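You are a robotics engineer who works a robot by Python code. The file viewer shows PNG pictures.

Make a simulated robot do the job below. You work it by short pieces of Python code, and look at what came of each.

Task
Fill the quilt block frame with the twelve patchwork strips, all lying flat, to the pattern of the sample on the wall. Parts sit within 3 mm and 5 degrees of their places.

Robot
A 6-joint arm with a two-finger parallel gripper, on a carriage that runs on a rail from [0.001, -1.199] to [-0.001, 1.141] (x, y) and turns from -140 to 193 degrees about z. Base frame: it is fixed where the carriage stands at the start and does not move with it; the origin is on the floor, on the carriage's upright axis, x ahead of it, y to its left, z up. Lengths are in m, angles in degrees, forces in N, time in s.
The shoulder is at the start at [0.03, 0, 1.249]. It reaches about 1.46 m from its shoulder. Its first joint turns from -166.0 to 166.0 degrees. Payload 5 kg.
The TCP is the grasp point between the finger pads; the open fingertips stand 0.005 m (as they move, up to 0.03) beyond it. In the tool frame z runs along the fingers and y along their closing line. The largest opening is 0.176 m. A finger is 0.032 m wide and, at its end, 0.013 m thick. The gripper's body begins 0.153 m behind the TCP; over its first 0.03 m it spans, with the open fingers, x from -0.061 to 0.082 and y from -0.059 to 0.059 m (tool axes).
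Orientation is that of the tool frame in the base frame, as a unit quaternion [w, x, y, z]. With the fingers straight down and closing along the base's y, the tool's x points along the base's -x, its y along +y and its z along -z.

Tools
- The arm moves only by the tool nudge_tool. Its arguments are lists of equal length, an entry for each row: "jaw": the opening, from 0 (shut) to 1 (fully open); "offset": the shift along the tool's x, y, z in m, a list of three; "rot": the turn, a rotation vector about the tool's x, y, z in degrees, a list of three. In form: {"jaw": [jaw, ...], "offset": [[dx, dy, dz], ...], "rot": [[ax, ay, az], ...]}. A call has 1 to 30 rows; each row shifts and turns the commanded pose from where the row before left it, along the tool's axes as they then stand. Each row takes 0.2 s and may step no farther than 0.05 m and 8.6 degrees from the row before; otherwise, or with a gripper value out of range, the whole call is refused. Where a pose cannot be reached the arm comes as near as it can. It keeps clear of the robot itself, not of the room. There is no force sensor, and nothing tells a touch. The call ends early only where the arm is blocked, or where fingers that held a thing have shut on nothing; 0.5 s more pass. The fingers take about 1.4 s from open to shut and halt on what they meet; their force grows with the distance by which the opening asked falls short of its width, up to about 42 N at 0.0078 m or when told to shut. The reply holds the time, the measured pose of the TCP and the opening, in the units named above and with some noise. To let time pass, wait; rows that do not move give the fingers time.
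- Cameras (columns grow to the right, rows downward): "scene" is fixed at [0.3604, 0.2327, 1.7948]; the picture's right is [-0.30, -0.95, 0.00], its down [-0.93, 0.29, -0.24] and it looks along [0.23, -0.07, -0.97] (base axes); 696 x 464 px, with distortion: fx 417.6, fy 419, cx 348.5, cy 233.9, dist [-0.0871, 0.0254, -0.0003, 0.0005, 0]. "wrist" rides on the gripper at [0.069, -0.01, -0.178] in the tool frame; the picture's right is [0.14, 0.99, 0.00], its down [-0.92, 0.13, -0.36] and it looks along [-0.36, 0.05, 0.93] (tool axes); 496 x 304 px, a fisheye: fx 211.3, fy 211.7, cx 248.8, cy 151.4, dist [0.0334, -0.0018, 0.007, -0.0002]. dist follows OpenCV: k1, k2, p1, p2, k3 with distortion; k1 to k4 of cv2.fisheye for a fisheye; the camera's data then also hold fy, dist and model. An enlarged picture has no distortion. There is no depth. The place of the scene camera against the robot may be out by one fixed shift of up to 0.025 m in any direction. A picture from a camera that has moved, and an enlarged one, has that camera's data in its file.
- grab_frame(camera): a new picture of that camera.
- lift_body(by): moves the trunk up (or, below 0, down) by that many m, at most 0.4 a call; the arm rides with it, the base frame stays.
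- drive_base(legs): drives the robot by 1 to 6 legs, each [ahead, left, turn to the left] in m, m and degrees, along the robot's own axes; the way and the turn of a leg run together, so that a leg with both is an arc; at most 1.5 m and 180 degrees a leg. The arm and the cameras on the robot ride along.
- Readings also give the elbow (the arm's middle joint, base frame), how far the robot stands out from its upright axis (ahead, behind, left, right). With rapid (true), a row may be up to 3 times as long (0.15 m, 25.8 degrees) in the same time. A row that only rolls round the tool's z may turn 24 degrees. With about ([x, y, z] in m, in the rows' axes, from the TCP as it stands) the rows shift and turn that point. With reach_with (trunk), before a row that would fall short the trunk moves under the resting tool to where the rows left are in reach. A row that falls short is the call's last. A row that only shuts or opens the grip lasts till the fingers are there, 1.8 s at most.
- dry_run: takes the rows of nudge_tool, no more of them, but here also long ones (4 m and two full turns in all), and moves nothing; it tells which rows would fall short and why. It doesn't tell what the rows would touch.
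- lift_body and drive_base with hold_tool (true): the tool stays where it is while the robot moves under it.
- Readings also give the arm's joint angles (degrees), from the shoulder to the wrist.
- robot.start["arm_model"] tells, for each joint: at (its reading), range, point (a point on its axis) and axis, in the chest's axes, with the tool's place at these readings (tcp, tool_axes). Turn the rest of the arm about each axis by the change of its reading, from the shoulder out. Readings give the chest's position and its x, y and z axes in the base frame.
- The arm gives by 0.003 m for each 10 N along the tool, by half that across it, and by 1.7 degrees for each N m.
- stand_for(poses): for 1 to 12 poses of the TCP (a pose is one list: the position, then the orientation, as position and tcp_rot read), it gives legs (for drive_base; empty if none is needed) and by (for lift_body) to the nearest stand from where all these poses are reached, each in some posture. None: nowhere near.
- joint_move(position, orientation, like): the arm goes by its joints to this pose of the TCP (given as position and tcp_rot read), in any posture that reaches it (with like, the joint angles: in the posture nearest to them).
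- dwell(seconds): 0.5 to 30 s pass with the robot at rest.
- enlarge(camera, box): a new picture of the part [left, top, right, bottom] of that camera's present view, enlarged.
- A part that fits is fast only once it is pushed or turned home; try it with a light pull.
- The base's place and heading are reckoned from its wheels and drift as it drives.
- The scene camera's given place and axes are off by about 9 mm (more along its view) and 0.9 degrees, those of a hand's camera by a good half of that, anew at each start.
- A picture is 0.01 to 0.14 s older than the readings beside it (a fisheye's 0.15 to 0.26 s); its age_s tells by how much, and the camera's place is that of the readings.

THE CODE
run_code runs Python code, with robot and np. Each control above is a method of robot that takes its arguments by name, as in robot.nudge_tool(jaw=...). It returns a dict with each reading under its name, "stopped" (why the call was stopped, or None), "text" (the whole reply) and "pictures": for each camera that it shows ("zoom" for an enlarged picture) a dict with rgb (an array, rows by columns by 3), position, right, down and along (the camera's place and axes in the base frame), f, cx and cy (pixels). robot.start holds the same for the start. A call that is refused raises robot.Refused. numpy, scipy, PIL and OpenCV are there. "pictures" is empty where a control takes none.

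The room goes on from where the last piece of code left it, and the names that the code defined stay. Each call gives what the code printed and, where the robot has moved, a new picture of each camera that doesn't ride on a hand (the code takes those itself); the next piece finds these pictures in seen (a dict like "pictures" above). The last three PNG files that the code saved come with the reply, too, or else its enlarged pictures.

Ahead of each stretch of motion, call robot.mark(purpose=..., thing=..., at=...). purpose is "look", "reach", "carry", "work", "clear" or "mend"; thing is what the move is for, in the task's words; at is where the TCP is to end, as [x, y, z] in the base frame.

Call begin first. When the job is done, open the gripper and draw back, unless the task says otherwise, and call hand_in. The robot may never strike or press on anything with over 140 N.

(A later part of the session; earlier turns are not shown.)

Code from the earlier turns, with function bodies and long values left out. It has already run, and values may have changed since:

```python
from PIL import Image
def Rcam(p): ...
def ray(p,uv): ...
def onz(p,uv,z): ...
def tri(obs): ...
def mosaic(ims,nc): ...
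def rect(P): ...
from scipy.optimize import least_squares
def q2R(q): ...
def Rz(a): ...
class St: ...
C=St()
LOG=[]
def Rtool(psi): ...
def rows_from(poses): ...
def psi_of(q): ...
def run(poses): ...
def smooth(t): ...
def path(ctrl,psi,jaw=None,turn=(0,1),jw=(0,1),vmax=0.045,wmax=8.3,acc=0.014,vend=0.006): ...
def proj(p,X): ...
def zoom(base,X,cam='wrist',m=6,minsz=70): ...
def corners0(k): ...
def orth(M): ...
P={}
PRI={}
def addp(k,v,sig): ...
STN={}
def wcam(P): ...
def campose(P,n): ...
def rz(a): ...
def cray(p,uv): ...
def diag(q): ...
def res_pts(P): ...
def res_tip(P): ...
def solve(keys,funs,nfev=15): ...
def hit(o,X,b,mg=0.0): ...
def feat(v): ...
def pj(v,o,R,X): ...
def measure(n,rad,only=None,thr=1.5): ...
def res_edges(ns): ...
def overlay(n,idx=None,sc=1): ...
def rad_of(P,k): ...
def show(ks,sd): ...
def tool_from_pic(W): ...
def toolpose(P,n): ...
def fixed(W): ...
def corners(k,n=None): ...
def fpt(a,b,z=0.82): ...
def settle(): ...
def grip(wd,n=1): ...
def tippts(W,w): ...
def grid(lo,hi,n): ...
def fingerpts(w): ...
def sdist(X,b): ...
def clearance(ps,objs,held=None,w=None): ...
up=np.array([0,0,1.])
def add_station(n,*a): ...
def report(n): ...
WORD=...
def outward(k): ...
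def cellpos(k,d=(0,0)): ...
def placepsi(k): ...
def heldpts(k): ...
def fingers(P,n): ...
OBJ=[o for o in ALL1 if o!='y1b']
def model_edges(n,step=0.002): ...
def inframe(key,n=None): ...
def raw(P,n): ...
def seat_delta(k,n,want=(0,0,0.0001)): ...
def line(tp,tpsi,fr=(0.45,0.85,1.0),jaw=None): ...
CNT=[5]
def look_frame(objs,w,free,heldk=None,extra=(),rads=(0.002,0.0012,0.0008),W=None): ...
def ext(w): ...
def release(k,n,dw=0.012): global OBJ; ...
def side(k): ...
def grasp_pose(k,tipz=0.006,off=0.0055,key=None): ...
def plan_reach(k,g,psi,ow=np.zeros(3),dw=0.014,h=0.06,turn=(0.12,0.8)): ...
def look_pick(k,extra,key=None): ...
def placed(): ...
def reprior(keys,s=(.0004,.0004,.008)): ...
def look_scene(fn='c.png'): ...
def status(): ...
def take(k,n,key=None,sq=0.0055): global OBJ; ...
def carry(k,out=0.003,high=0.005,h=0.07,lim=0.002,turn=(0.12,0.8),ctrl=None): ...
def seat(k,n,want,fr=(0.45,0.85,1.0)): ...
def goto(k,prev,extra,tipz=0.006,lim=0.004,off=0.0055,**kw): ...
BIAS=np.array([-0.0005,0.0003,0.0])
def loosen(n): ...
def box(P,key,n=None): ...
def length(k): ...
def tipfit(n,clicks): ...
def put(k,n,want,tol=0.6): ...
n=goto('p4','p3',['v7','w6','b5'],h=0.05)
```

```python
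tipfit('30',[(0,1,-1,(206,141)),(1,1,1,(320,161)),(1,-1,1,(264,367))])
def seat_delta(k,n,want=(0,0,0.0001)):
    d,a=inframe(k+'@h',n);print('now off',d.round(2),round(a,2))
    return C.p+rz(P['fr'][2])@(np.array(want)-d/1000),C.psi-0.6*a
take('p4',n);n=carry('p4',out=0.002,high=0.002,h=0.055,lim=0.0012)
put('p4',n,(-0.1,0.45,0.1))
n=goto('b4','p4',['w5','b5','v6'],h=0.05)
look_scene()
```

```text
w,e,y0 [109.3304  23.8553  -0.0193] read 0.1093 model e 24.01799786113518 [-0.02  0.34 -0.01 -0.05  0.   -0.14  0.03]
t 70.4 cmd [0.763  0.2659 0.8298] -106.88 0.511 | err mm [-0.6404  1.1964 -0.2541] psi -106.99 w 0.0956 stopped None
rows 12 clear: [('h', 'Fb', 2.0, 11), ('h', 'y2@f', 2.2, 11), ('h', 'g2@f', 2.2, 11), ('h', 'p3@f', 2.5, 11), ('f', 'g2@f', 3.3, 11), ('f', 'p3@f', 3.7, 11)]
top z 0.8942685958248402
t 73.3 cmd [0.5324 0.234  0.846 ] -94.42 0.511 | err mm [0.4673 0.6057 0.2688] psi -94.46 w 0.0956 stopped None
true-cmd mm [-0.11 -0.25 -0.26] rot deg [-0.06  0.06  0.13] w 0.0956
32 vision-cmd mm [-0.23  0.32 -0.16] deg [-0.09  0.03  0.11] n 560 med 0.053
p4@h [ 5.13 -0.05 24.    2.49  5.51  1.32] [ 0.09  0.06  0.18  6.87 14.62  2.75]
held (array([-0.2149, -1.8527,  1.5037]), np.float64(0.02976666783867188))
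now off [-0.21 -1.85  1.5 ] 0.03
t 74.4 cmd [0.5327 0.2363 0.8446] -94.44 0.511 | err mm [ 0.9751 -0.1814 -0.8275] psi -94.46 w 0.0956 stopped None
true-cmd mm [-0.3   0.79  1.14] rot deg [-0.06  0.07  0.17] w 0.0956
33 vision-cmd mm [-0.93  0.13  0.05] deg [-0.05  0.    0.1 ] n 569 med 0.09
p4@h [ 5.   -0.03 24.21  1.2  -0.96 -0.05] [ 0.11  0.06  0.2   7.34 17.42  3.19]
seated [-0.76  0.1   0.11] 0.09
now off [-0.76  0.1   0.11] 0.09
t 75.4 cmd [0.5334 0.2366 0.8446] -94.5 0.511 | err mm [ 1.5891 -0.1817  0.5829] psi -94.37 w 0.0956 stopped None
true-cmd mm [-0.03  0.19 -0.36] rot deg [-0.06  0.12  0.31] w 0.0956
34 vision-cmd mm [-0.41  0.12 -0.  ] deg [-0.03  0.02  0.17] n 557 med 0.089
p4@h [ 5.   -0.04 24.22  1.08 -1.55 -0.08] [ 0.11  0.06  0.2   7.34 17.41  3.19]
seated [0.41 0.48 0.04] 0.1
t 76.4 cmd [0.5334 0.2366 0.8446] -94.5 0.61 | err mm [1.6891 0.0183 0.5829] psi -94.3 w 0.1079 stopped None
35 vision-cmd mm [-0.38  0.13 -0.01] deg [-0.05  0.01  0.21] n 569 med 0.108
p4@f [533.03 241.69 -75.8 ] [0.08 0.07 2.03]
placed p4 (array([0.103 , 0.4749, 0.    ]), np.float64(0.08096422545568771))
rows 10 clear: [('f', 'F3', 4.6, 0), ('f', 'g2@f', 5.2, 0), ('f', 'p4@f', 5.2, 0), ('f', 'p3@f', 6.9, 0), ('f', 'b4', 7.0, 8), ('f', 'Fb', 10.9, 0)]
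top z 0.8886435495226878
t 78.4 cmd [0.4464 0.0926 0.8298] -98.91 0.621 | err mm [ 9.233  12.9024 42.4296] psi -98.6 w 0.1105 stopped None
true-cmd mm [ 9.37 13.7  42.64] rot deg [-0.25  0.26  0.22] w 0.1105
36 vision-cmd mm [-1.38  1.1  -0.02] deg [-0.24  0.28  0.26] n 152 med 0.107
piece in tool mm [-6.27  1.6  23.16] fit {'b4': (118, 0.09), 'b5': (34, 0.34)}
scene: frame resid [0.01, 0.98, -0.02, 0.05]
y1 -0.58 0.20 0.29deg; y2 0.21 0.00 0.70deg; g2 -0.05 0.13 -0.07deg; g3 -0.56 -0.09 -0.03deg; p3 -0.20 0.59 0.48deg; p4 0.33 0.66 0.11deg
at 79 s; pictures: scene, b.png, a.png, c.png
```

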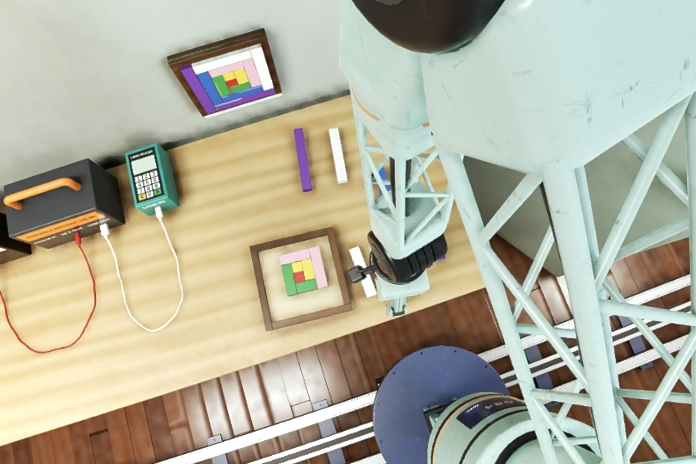

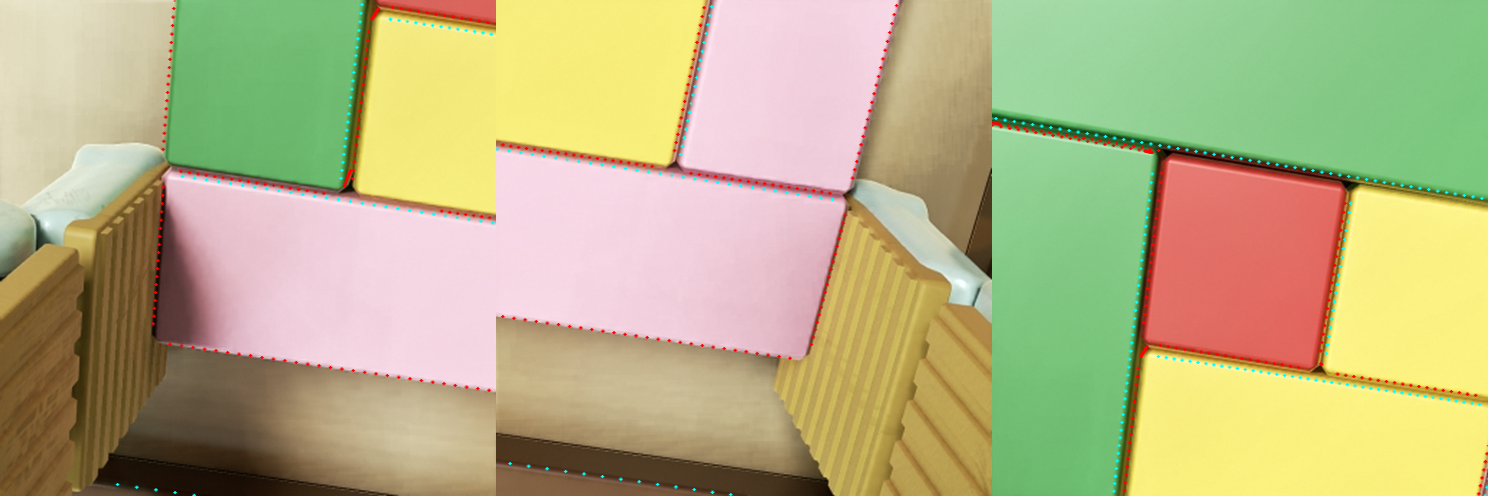

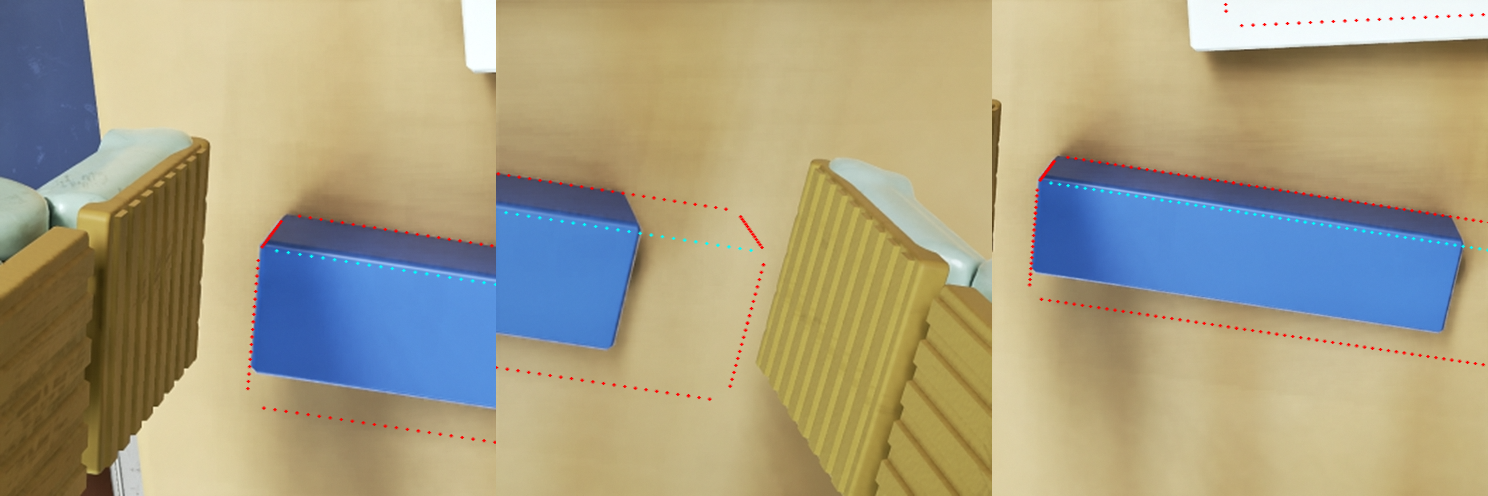

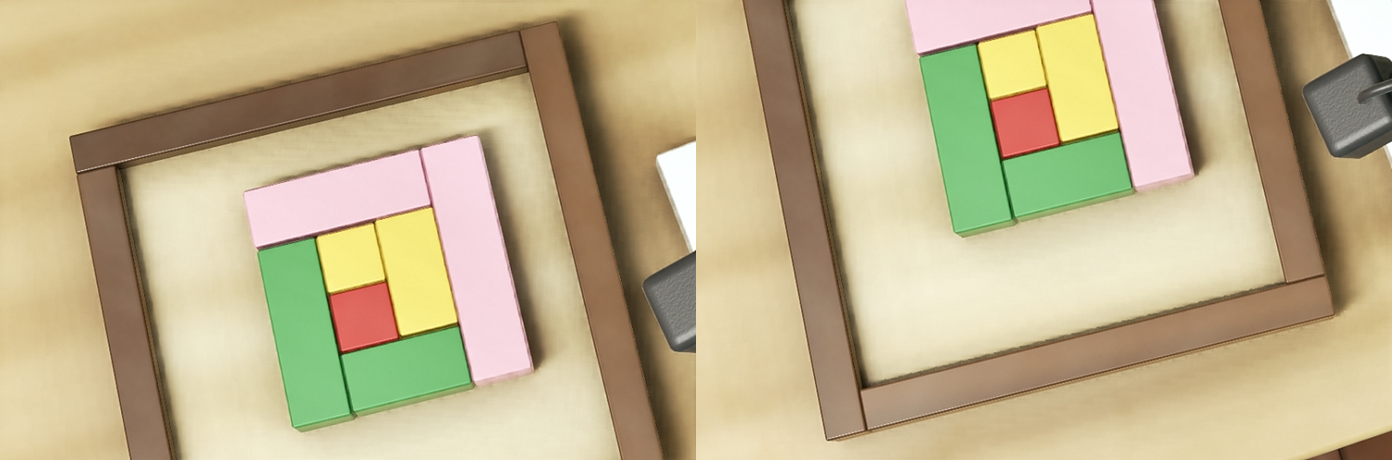

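```python
print(LOG[-1][3]['text']);print(C.r['text'])
g,psi=grasp_pose('b4')
Cp,Cpsi,Cj=C.p.copy(),C.psi,C.jaw
C.p,C.psi,C.jaw=LOG[-2][0].copy(),LOG[-2][1],LOG[-2][2]
psb,b=plan_reach('b4',g,psi,outward('p4'),h=0.05)
for q in psb: print(q)
C.p,C.psi,C.jaw=Cp,Cpsi,Cj
```

```text
time: 78.4
position: [0.4556, 0.1055, 0.8722]
tcp_rot: [-0.001, 0.758, 0.652, -0.003]
grip_width: 0.1105
joint angles: [-13.8, 45.2, 0.0, 146.8, -0.2, -11.6, 112.7]
elbow: [0.5058, 0.1173, 1.6762]
out of reach, approached as far as the arm can: row 8 (row 8: joint 3 at its end (1 is at the shoulder); short by 0.023 m and 0.0 degrees)
joints allow a turn about the tool's z of: [60.0, -280.0]
trunk travel left (down, up): [-0.216, 0.134]
robot x, y, heading: [-0.0001, 0.0016, 0.2]
stands out: [0.599, 0.247, 1.372, 1.429]
chest position: [-0.0001, 0.0001, 1.2489]
chest axes: [[1.0, 0.0001, -0.0002], [-0.0001, 1.0, 0.0], [0.0002, 0.0, 1.0]]
time: 78.9
position: [0.4557, 0.1057, 0.8722]
tcp_rot: [0.0, 0.759, 0.651, -0.004]
grip_width: 0.1105
joint angles: [-14.0, 45.1, 0.0, 146.7, 0.7, -11.4, 112.0]
elbow: [0.5069, 0.1175, 1.6759]
trunk travel left (down, up): [-0.216, 0.134]
robot x, y, heading: [-0.0001, 0.0016, 0.2]
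stands out: [0.598, 0.247, 1.372, 1.429]
chest position: [-0.0002, 0.0, 1.2489]
chest axes: [[1.0, 0.0, -0.0001], [0.0, 1.0, 0.0], [0.0001, 0.0, 1.0]]
rows 10 clear: [('f', 'F3', 4.6, 0), ('f', 'g2@f', 5.3, 0), ('f', 'p4@f', 5.4, 0), ('f', 'b4', 7.0, 8), ('f', 'p3@f', 7.0, 0), ('f', 'Fb', 10.9, 0)]
(array([0.5333, 0.2359, 0.8523]), -94.49546256010119, np.float64(0.6104866438556572))
(array([0.5315, 0.232 , 0.8667]), -94.49546256010119, np.float64(0.6104866438556572))
(array([0.5226, 0.2165, 0.8803]), -94.91271189988159, np.float64(0.6104866438556572))
(array([0.5074, 0.1913, 0.8871]), -95.77731673273873, np.float64(0.6211612651049855))
(array([0.4876, 0.1591, 0.8886]), -97.00256683368399, np.float64(0.6211612651049855))
(array([0.4678, 0.1271, 0.8839]), -98.17183452115789, np.float64(0.6211612651049855))
(array([0.4533, 0.1037, 0.8717]), -98.91080830072632, np.float64(0.6211612651049855))
(array([0.4472, 0.0939, 0.8526]), -98.9130745306511, np.float64(0.6211612651049855))
(array([0.4464, 0.0926, 0.8374]), -98.9130745306511, np.float64(0.6211612651049855))
(array([0.4464, 0.0926, 0.8298]), np.float64(-98.9130745306511), np.float64(0.6211612651049855))
at 79 s; pictures: none, as the robot has not moved
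```

```python
robot.mark(purpose='reach',thing=WORD['b4'],at=g.tolist())
r=robot.lift_body(by=0.1,hold_tool=True);print(r['text'])
C.p=np.array(r['position']);C.psi=psi_of(r['tcp_rot'])
W=settle();Wx=fixed(W);CNT[0]+=1;n=str(CNT[0])
V=[zoom(Wx,corners(o),m=5,minsz=50) for o in ['b4','w5','b5','v6','w6']]
add_station(n,W,C.r['grip_width'],V,OBJ);PRI['s'+n][1][:3]=0.002
for rad in (0.004,0.002,0.001):
    measure(n,rad);sd=solve(['s'+n],[res_edges([n])])
report(n);show(['s'+n],sd);print(C.p,C.psi,toolpose(P,n)[0])
Image.fromarray(mosaic(overlay(n),3)).save('a.png')
```

```text
time: 81.0
position: [0.4559, 0.1056, 0.8717]
tcp_rot: [-0.001, 0.758, 0.652, -0.004]
grip_width: 0.1105
joint angles: [-13.9, 57.6, 0.0, 144.1, 0.2, -21.2, 112.4]
elbow: [0.586, 0.1366, 1.6574]
trunk travel left (down, up): [-0.316, 0.034]
robot x, y, heading: [-0.0001, 0.0016, 0.2]
stands out: [0.675, 0.247, 1.372, 1.429]
chest position: [0.0003, 0.0, 1.3476]
chest axes: [[1.0, 0.0, -0.0001], [0.0, 1.0, 0.0], [0.0001, 0.0, 1.0]]
true-cmd mm [0.11 0.57 0.74] rot deg [-0.2   0.29 -0.06] w 0.1105
38 vision-cmd mm [-0.93 -0.71  0.5 ] deg [-0.24  0.41 -0.07] n 756 med 0.054
s38 [-0.43 -1.01  0.5  -0.7   2.15 -0.12] [0.06 0.08 0.15 0.77 0.53 0.29]
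[0.4559 0.1056 0.8717] -98.59759178825162 [0.455  0.1049 0.8722]
at 82 s; pictures: scene, a.png
```

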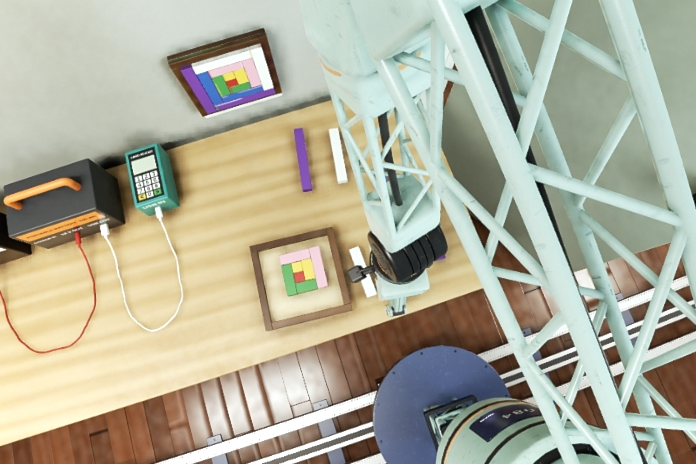

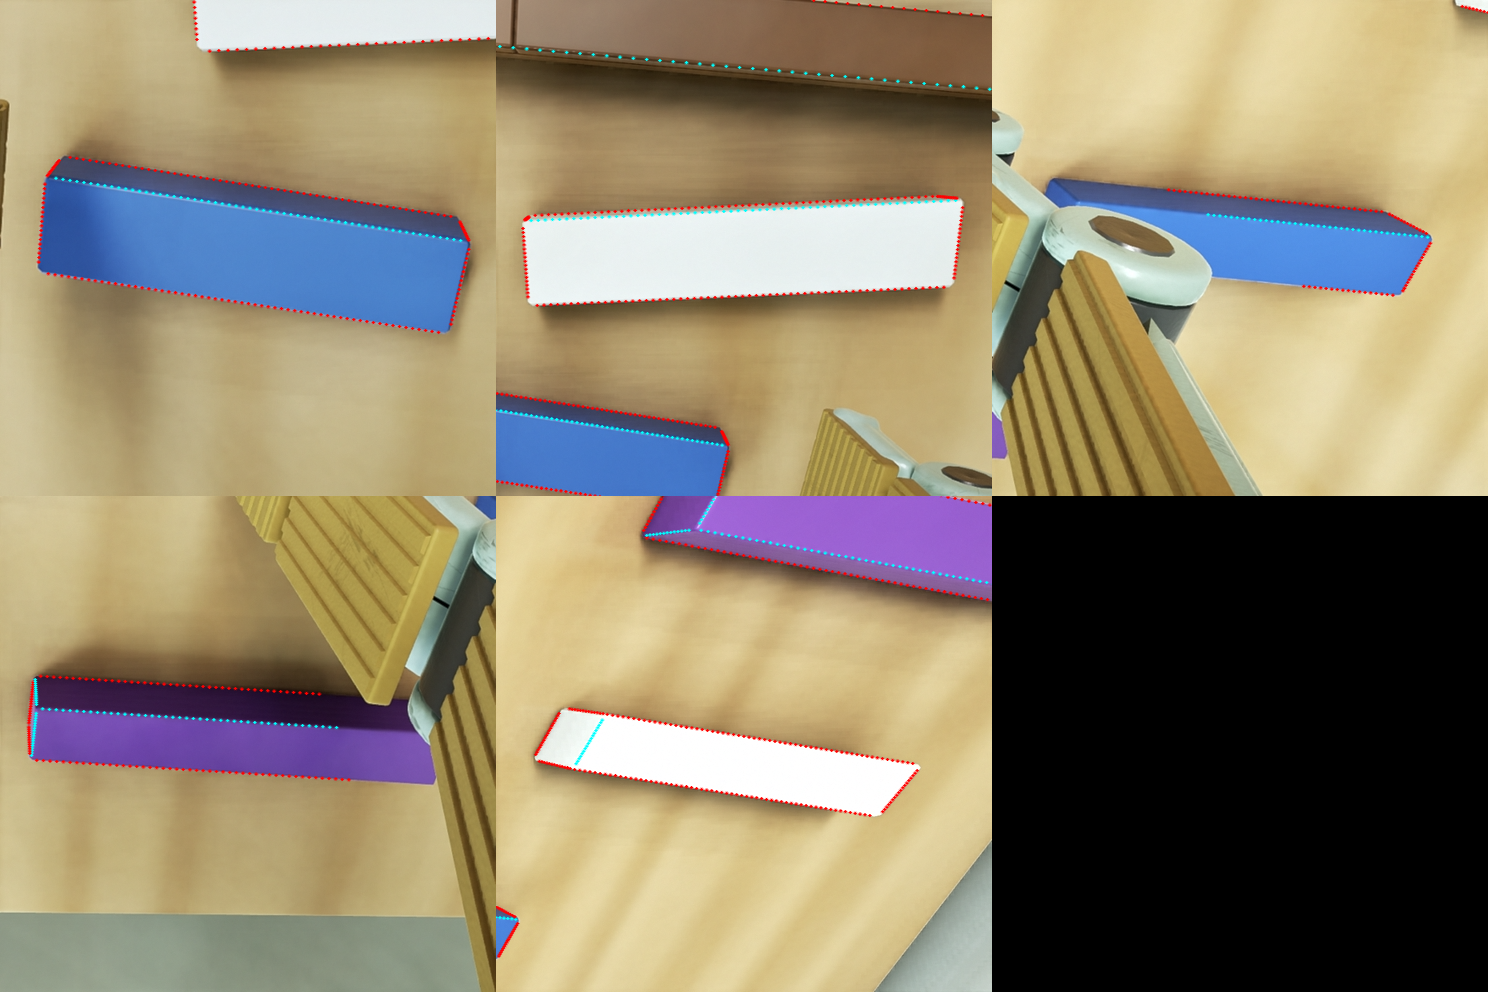

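```python
_run=run
def run(poses):
    if len(poses)>4:
        t=robot.dry_run(**rows_from(poses[:30]))['text'];assert 'every row is in reach' in t,t
    r=_run(poses);assert 'out of reach' not in r['text'],r['text']
    return r
C.p=toolpose(P,n)[0]-BIAS;C.psi=-98.8
g,psi=grasp_pose('b4')
r=run(line(C.p+[-0.006,-0.008,-0.012],psi,(0.5,1.0)))
assert np.linalg.norm(np.array(r['position'])-C.p)<0.004
ps=path([g+0.018*up,g],psi,acc=0.008,vend=0.004);clearance(ps,OBJ);run(ps)
n=look_pick('b4',['w5','b5','v6'])
```

```text
t 82.4 cmd [0.4495 0.0966 0.8602] -98.91 0.621 | err mm [-1.3699 -0.9856  0.1964] psi -99.24 w 0.1105 stopped None
rows 4 clear: [('f', 'b4', 6.7, 2), ('f', 'w5', 35.4, 2), ('f', 'F2', 80.9, 0), ('f', 'F1', 80.9, 0), ('f', 'Fb', 83.2, 0), ('f', 'b5', 83.9, 3)]
t 83.5 cmd [0.4464 0.0926 0.8298] -98.91 0.621 | err mm [-0.167  -0.8976 -0.2704] psi -99.24 w 0.1105 stopped None
true-cmd mm [-0.2  -0.44  0.39] rot deg [-0.2   0.4  -0.15] w 0.1105
39 vision-cmd mm [-0.97 -0.37  0.24] deg [-0.2   0.45 -0.23] n 636 med 0.044
piece in tool mm [-4.87  1.09 23.41] fit {'b4': (260, 0.04), 'b5': (115, 0.04), 'v6': (86, 0.05), 'w5': (175, 0.05)}
at 84 s; pictures: scene, a.png
```

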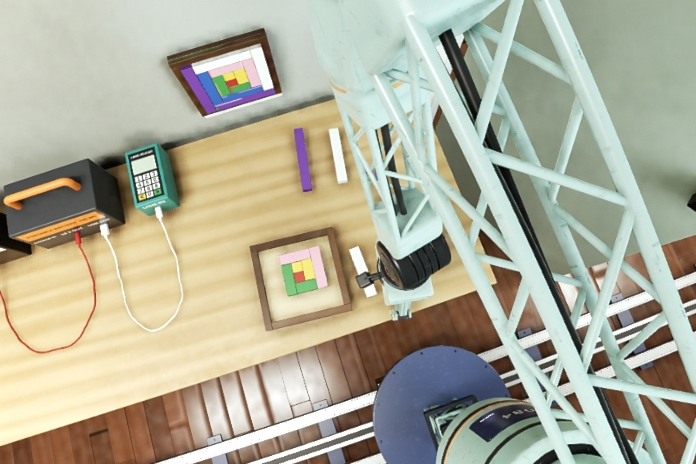

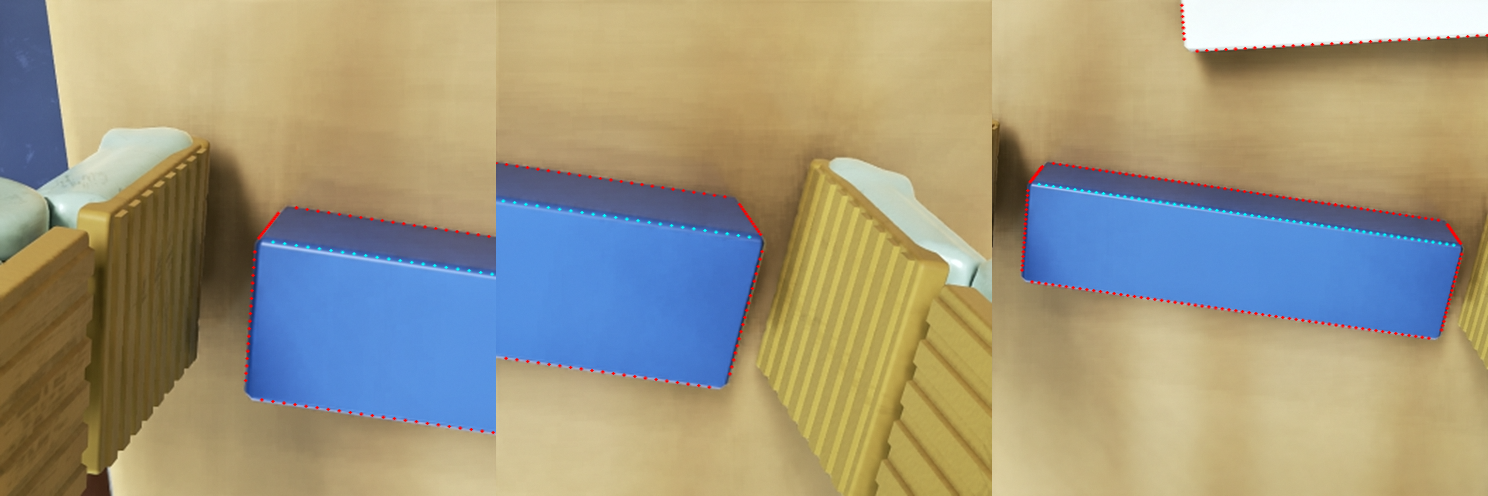

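```python
C.psi-=0.11
take('b4',n);P['b4@h'][3]=0;n=carry('b4',out=0.003,high=0.004,h=0.058,lim=0.002,turn=(0.15,0.8))
print(C.r['elbow'],C.r['joint angles'])
```

```text
t 85.1 cmd [0.4464 0.0926 0.8298] -99.02 0.51 | err mm [-0.467  -0.8976  0.1296] psi -99.24 w 0.0954 stopped None
rows 19 clear: [('h', 'g3@f', 2.9, 18), ('h', 'g2@f', 3.5, 18), ('f', 'g3@f', 3.6, 18), ('h', 'p4@f', 3.8, 18), ('h', 'Fb', 4.0, 18), ('f', 'p4@f', 4.5, 18)]
top z 0.8971275629201052
t 89.3 cmd [0.468  0.2825 0.8478] -4.42 0.51 | err mm [-0.0916  1.2339  0.1355] psi -4.7 w 0.0954 stopped None
true-cmd mm [-1.32  0.89  1.87] rot deg [ 0.22  0.07 -0.16] w 0.0954
40 vision-cmd mm [-1.22  0.56  0.32] deg [ 0.2   0.03 -0.18] n 842 med 0.106
b4@h [-4.77 -0.06 23.92  2.3  -0.62  1.  ] [ 0.07  0.05  0.17  6.14 10.14  2.51]
held (array([-4.3866,  0.578 ,  3.8031]), np.float64(-0.240071382463384))
[0.5135, 0.3134, 1.6478] [-32.7, 58.4, 0.0, 133.9, -1.0, -12.2, 38.3]
at 90 s; pictures: scene, a.png
```

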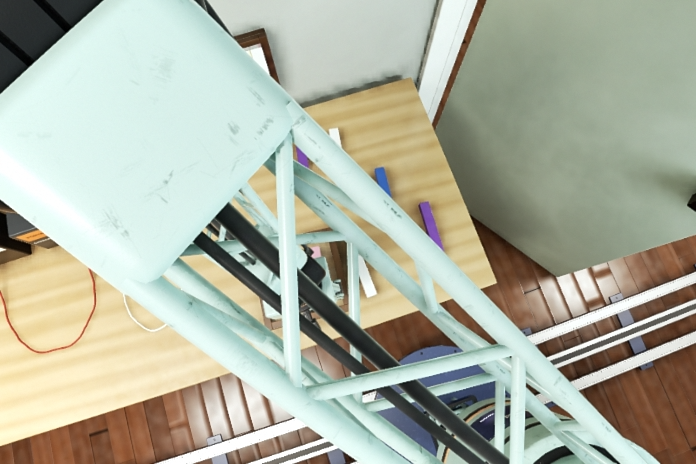

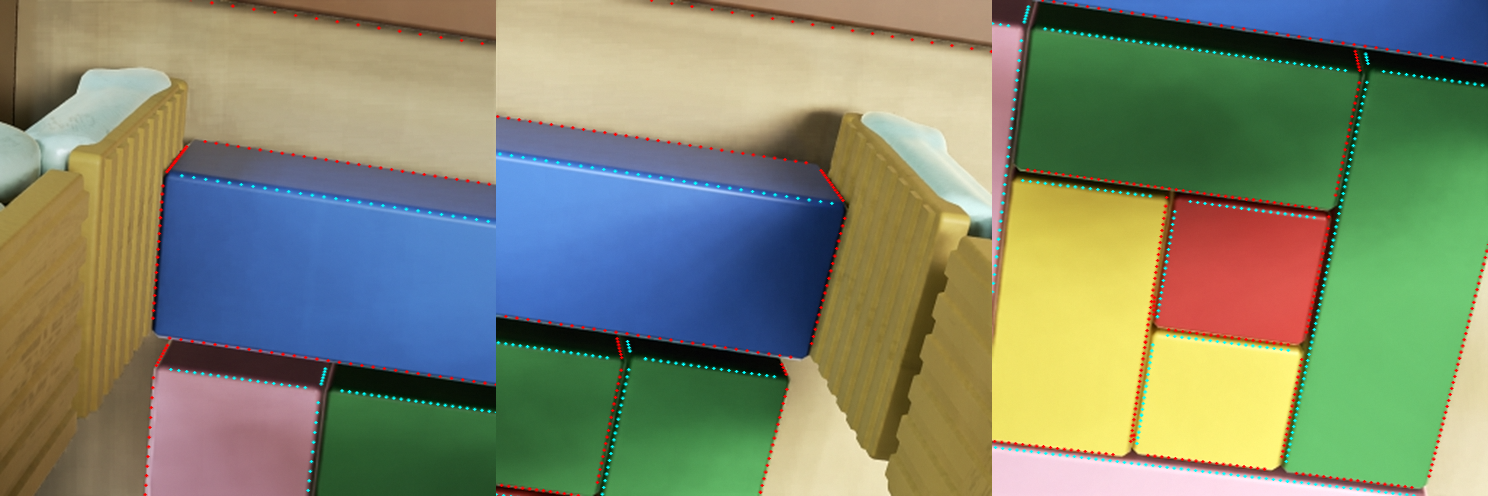

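```python
put('b4',n,(0.5,0.0,0.1))
n=goto('b5','b4',['w6','v6','w5'],tipz=0.008,h=0.05)
look_scene()
```

```text
now off [-4.39  0.58  3.8 ] -0.24
t 90.4 cmd [0.4728 0.2815 0.8441] -4.28 0.51 | err mm [-1.019   0.8872  0.8386] psi -4.13 w 0.0954 stopped None
true-cmd mm [-1.79  1.18  1.18] rot deg [-0.23  0.2   0.17] w 0.0954
41 vision-cmd mm [-1.69  1.25  0.09] deg [-0.27  0.15  0.2 ] n 793 med 0.092
b4@h [-4.72 -0.07 23.96  3.69 -5.15  0.75] [ 0.07  0.05  0.18  6.08 10.24  2.48]
seated [-0.11  0.48 -0.17] 0.3
now off [-0.11  0.48 -0.17] 0.3
t 91.7 cmd [0.4734 0.281  0.8443] -4.46 0.51 | err mm [-0.4876 -0.3839  0.1706] psi -4.59 w 0.0954 stopped None
true-cmd mm [-0.18  0.5   0.03] rot deg [-0.4   0.34 -0.07] w 0.0954
42 vision-cmd mm [-1.96  1.48 -0.18] deg [-0.39  0.29 -0.05] n 781 med 0.092
b4@h [-4.73 -0.06 24.02  3.65 -7.99  0.66] [ 0.07  0.05  0.18  6.2  10.36  2.51]
seated [ 0.17  0.13 -0.24] -0.12
t 92.9 cmd [0.4734 0.281  0.8443] -4.46 0.61 | err mm [-0.2876 -0.0839  0.2706] psi -4.59 w 0.1077 stopped None
43 vision-cmd mm [-1.83  1.51 -0.01] deg [-0.36  0.33 -0.06] n 824 med 0.126
b4@f [ 475.82  281.9  1491.99] [0.07 0.08 1.91]
placed b4 (array([-0.0294,  0.1398,  0.    ]), np.float64(-0.09091157796824234))
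rows 19 clear: [('f', 'b4@f', 4.1, 1), ('f', 'g3@f', 4.3, 1), ('f', 'F2', 4.5, 0), ('f', 'b5', 7.0, 18), ('f', 'p4@f', 7.5, 0), ('f', 'Fb', 10.5, 0)]
top z 0.887687477335404
t 97.2 cmd [0.6666 0.0381 0.8277] -96.04 0.757 | err mm [-1.7264 -0.0365 -0.6942] psi -95.84 w 0.1335 stopped None
true-cmd mm [-1.22  1.37 -0.07] rot deg [0.05 0.25 0.32] w 0.1335
44 vision-cmd mm [-1.31  0.09 -0.76] deg [-0.01  0.27  0.3 ] n 901 med 0.069
piece in tool mm [-5.44  1.37 20.32] fit {'F1': (15, 0.08), 'F2': (56, 0.05), 'b4@f': (23, 0.19), 'b5': (263, 0.06), 'p3@f': (11, 0.02), 'p4@f': (109, 0.16), 'v6': (80, 0.07), 'v7': (50, 0.06), 'w5': (144, 0.06), 'w6': (150, 0.13)}
scene: frame resid [0.01, -0.92, -0.01, 0.05]
y1 -0.56 0.20 0.29deg; y2 0.20 0.01 0.65deg; g2 -0.05 0.17 -0.21deg; g3 0.04 0.13 -0.11deg; p3 -0.17 0.64 0.44deg; p4 0.49 0.50 0.44deg; b4 0.46 0.11 -0.24deg
at 98 s; pictures: scene, b.png, a.png, c.png
```

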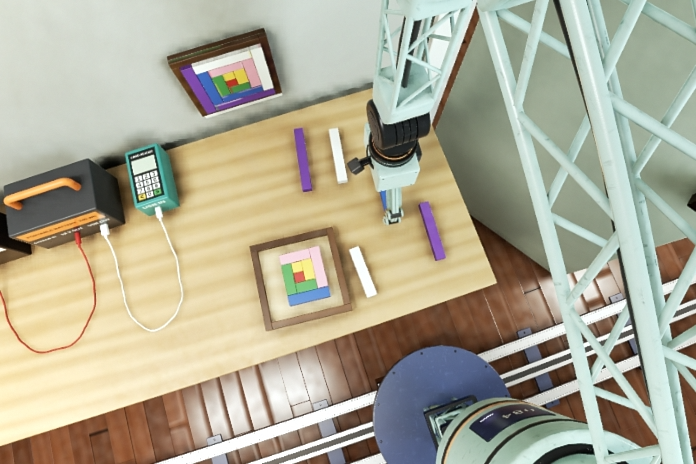

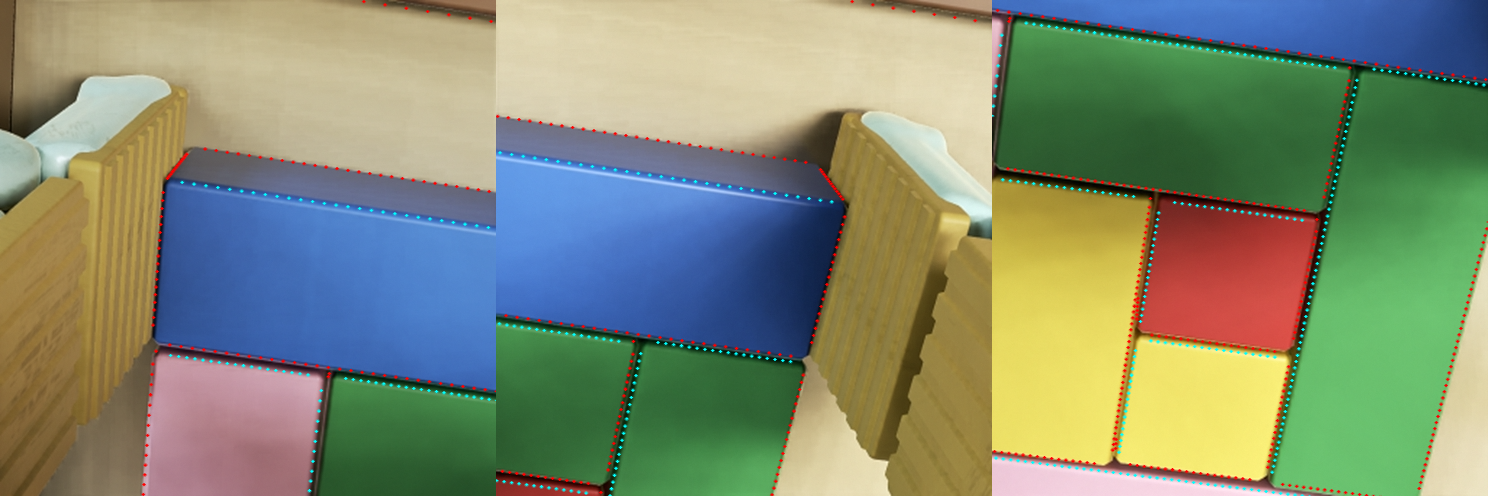

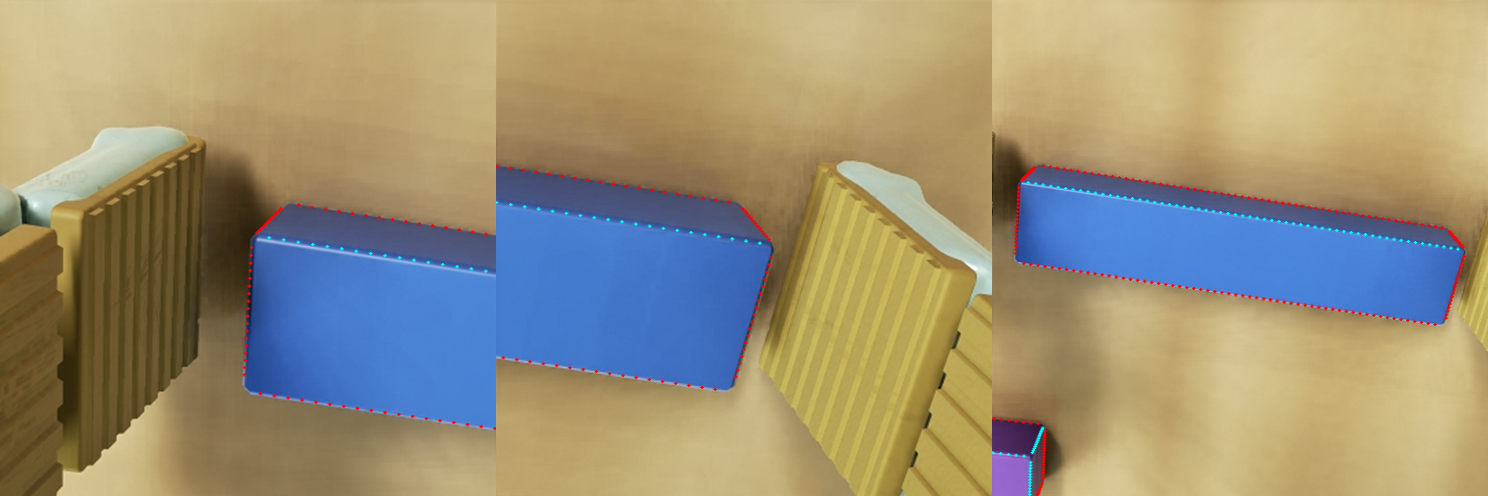

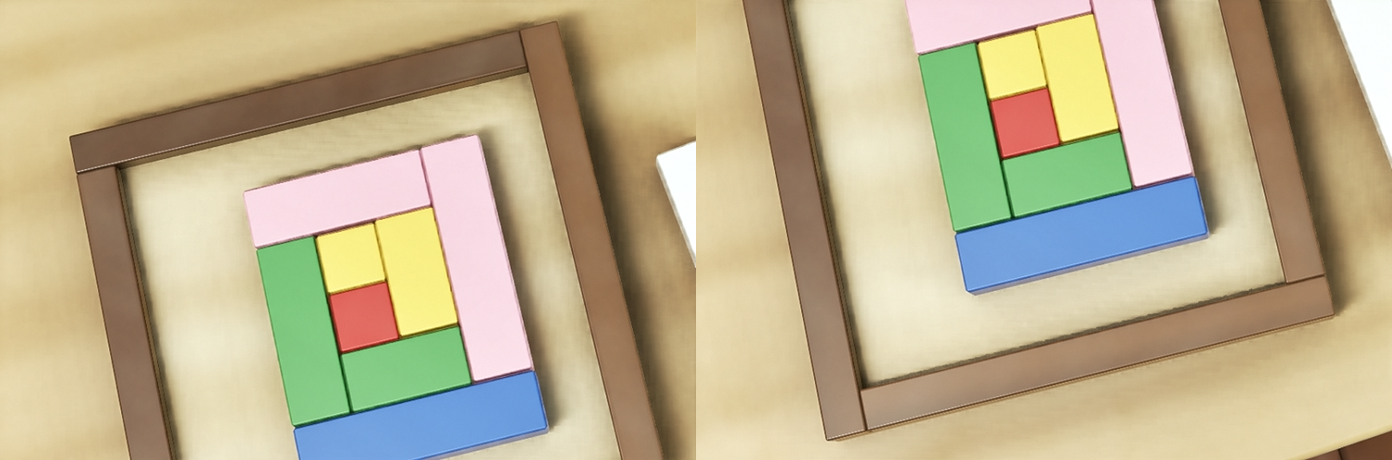

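```python
tipfit('44',[(0,1,-1,(206,141)),(1,1,1,(323,163)),(1,-1,1,(262,361))])
FIX=[None]
_rf=rows_from
def rows_from(poses):
    d=_rf(poses)
    if FIX[0] is not None and len(poses)>4: d['rot'][1]=[float(x) for x in np.array(d['rot'][1])+Rtool(poses[0][1]).T@FIX[0]]
    return d
take('b5',n)
C.p=C.p+[-0.00135,0.0004,-0.0007];BIAS=np.zeros(3);FIX[0]=np.array([0.06,-0.23,0])
try: n=carry('b5',out=0.0028,high=0.0025,h=0.062,lim=0.0015)
finally: FIX[0]=None
```

```text
w,e,y0 [133.6425  20.1404   0.0612] read 0.1335 model e 18.91828279648592 [ 0.14  0.01 -0.15 -0.14 -0.02  0.32  0.14]
t 98.8 cmd [0.6666 0.0381 0.8277] -96.04 0.647 | err mm [-1.3264 -0.4365 -0.3942] psi -95.84 w 0.1196 stopped None
rows 14 clear: [('h', 'Fb', 2.5, 13), ('h', 'p3@f', 2.6, 13), ('h', 'g3@f', 3.1, 13), ('h', 'b4@f', 3.2, 13), ('f', 'p3@f', 3.8, 13), ('f', 'b4@f', 4.4, 13)]
top z 0.8975292103212978
t 102.1 cmd [0.5291 0.3461 0.8432] -94.42 0.647 | err mm [-1.1679 -0.1008 -0.27  ] psi -94.37 w 0.1196 stopped None
true-cmd mm [ 1.16 -0.06 -0.48] rot deg [-0.32  0.1   0.16] w 0.1196
46 vision-cmd mm [-0.37  0.48 -0.7 ] deg [-0.33  0.07  0.21] n 1204 med 0.073
b5@h [-5.76 -0.11 20.53 -2.78 11.95  3.32] [0.06 0.09 0.14 5.64 8.89 2.28]
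held (array([-0.4083,  2.8031,  1.6141]), np.float64(0.019013965532948873))
at 103 s; pictures: scene, a.png
```

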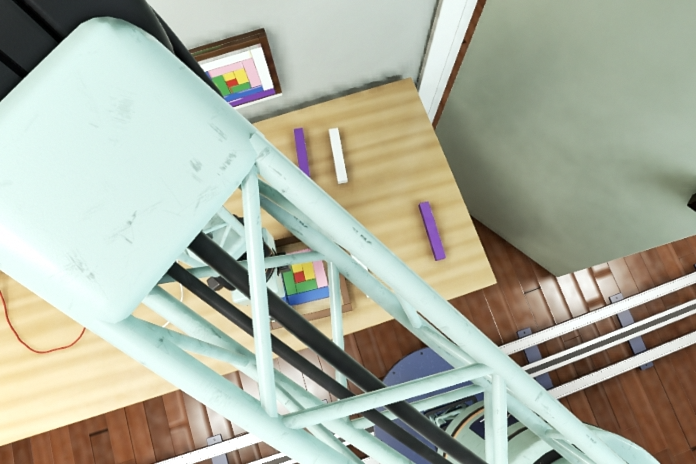

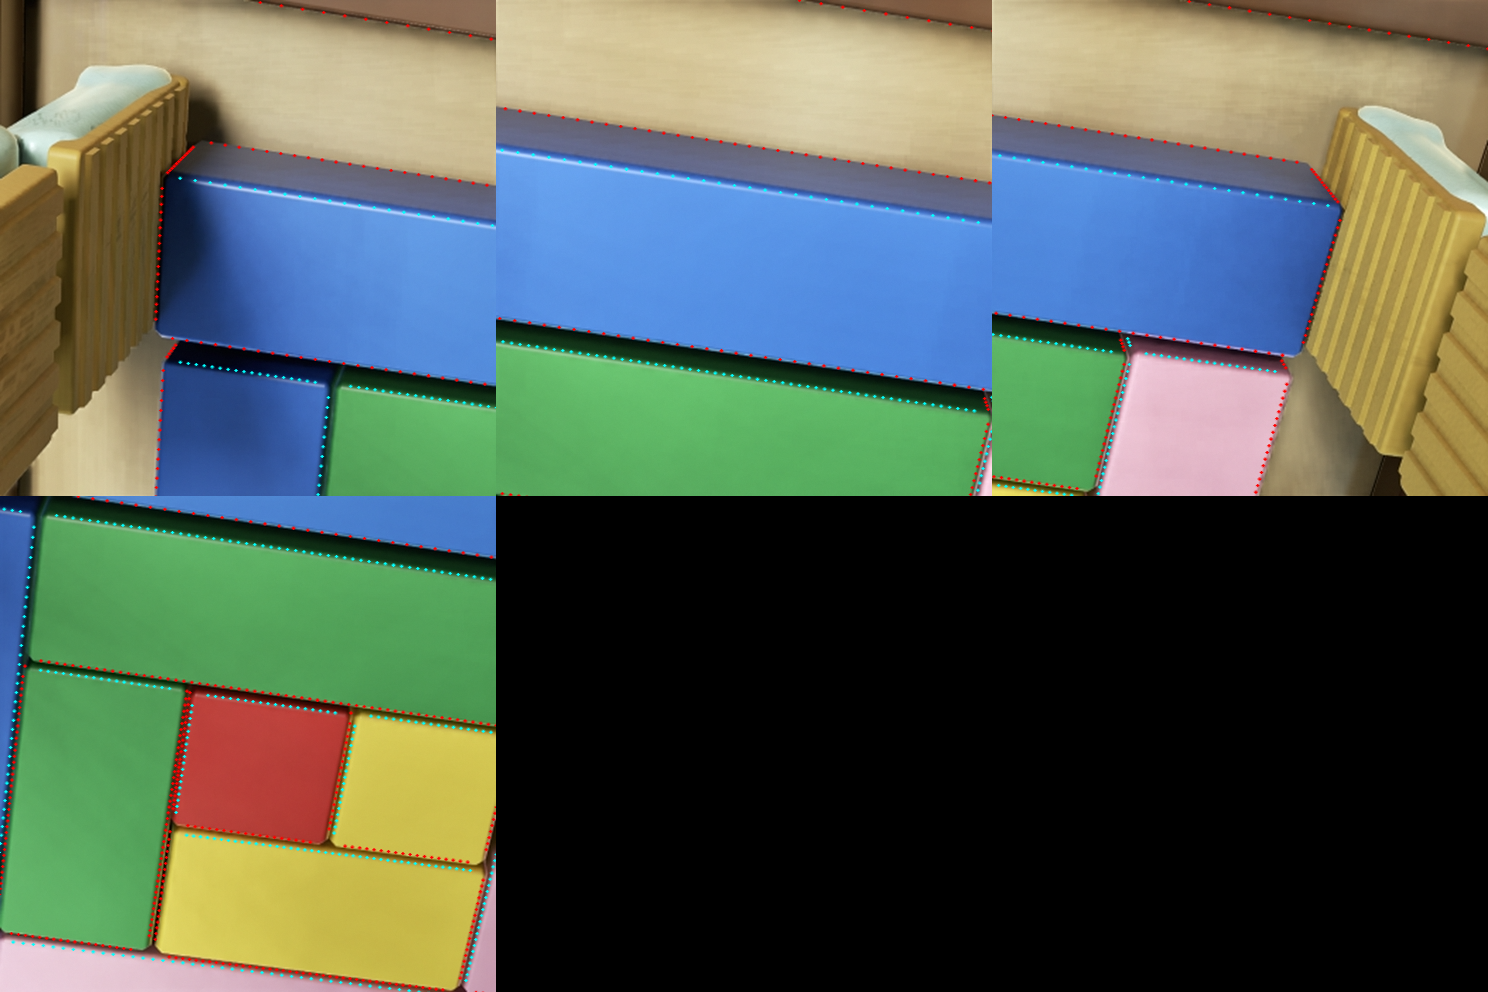

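```python
put('b5',n,(0.0,-0.35,0.1))
n=goto('w5','b5',['v6','w6'],tipz=0.0114,h=0.05)
look_scene()
for i in (0,1): Image.fromarray(STN[n]['views'][i]['rgb']).resize((992,992),Image.LANCZOS).save('ab'[i]+'.png')
```

```text
now off [-0.41  2.8   1.61] 0.02
t 103.1 cmd [0.5292 0.3429 0.8417] -94.44 0.647 | err mm [ 1.5682  0.4744 -0.2559] psi -94.3 w 0.1196 stopped None
true-cmd mm [ 1.6   0.6  -0.56] rot deg [-0.17  0.09  0.22] w 0.1196
47 vision-cmd mm [ 0.33  0.79 -0.56] deg [-0.19  0.07  0.22] n 1162 med 0.08
b5@h [-5.74 -0.09 20.54 -1.26 10.02  4.16] [0.06 0.09 0.15 5.66 8.82 2.29]
seated [0.69 0.09 0.21] -0.03
now off [0.69 0.09 0.21] -0.03
t 104.0 cmd [0.5285 0.3425 0.8415] -94.42 0.647 | err mm [0.3926 0.5635 0.8579] psi -94.3 w 0.1196 stopped None
true-cmd mm [-0.56 -0.87 -0.05] rot deg [-0.09  0.2   0.16] w 0.1196
48 vision-cmd mm [-0.18  0.56 -0.61] deg [-0.15  0.17  0.17] n 1125 med 0.129
b5@h [-5.68 -0.09 20.59  1.07  0.92  4.11] [0.06 0.09 0.14 5.9  8.88 2.23]
seated [-0.53 -0.55  0.  ] -0.06
t 105.1 cmd [0.5285 0.3425 0.8415] -94.42 0.746 | err mm [0.3926 0.4635 0.7579] psi -94.3 w 0.1316 stopped None
49 vision-cmd mm [-0.19  0.56 -0.51] deg [-0.13  0.14  0.18] n 1172 med 0.13
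b5@f [527.62 337.46 -76.07] [0.06 0.06 1.03]
placed b5 (array([-0.6723, -0.4853,  0.    ]), np.float64(0.06562664221658565))
rows 11 clear: [('f', 'b5@f', 5.5, 0), ('f', 'F1', 5.9, 0), ('f', 'p3@f', 6.2, 0), ('f', 'F3', 6.3, 0), ('f', 'b4@f', 6.8, 0), ('f', 'w5', 7.0, 10)]
top z 0.8874677637975796
t 107.8 cmd [0.4937 0.1417 0.8311] -87.32 0.758 | err mm [ 0.7529  0.2559 -0.654 ] psi -87.25 w 0.1347 stopped None
true-cmd mm [ 1.08 -0.09  0.75] rot deg [-0.21  0.19  0.25] w 0.1347
50 vision-cmd mm [ 0.17 -0.32  0.16] deg [-0.17  0.31  0.26] n 544 med 0.059
piece in tool mm [ 5.89  0.01 24.59] fit {'F2': (58, 0.11), 'v6': (79, 0.16), 'v7': (40, 0.15), 'w5': (235, 0.04), 'w6': (132, 0.05)}
scene: frame resid [0.01, -0.91, 0.02, 0.06]
y1 -0.58 0.19 0.26deg; y2 0.19 0.06 0.67deg; g2 -0.07 -0.09 -0.29deg; g3 0.03 0.13 -0.08deg; p3 -0.23 0.82 0.34deg; p4 0.45 0.15 0.24deg; b4 0.40 -0.33 -0.13deg; b5 -0.60 -0.56 0.04deg
at 108 s; pictures: scene, c.png, a.png, b.png
```

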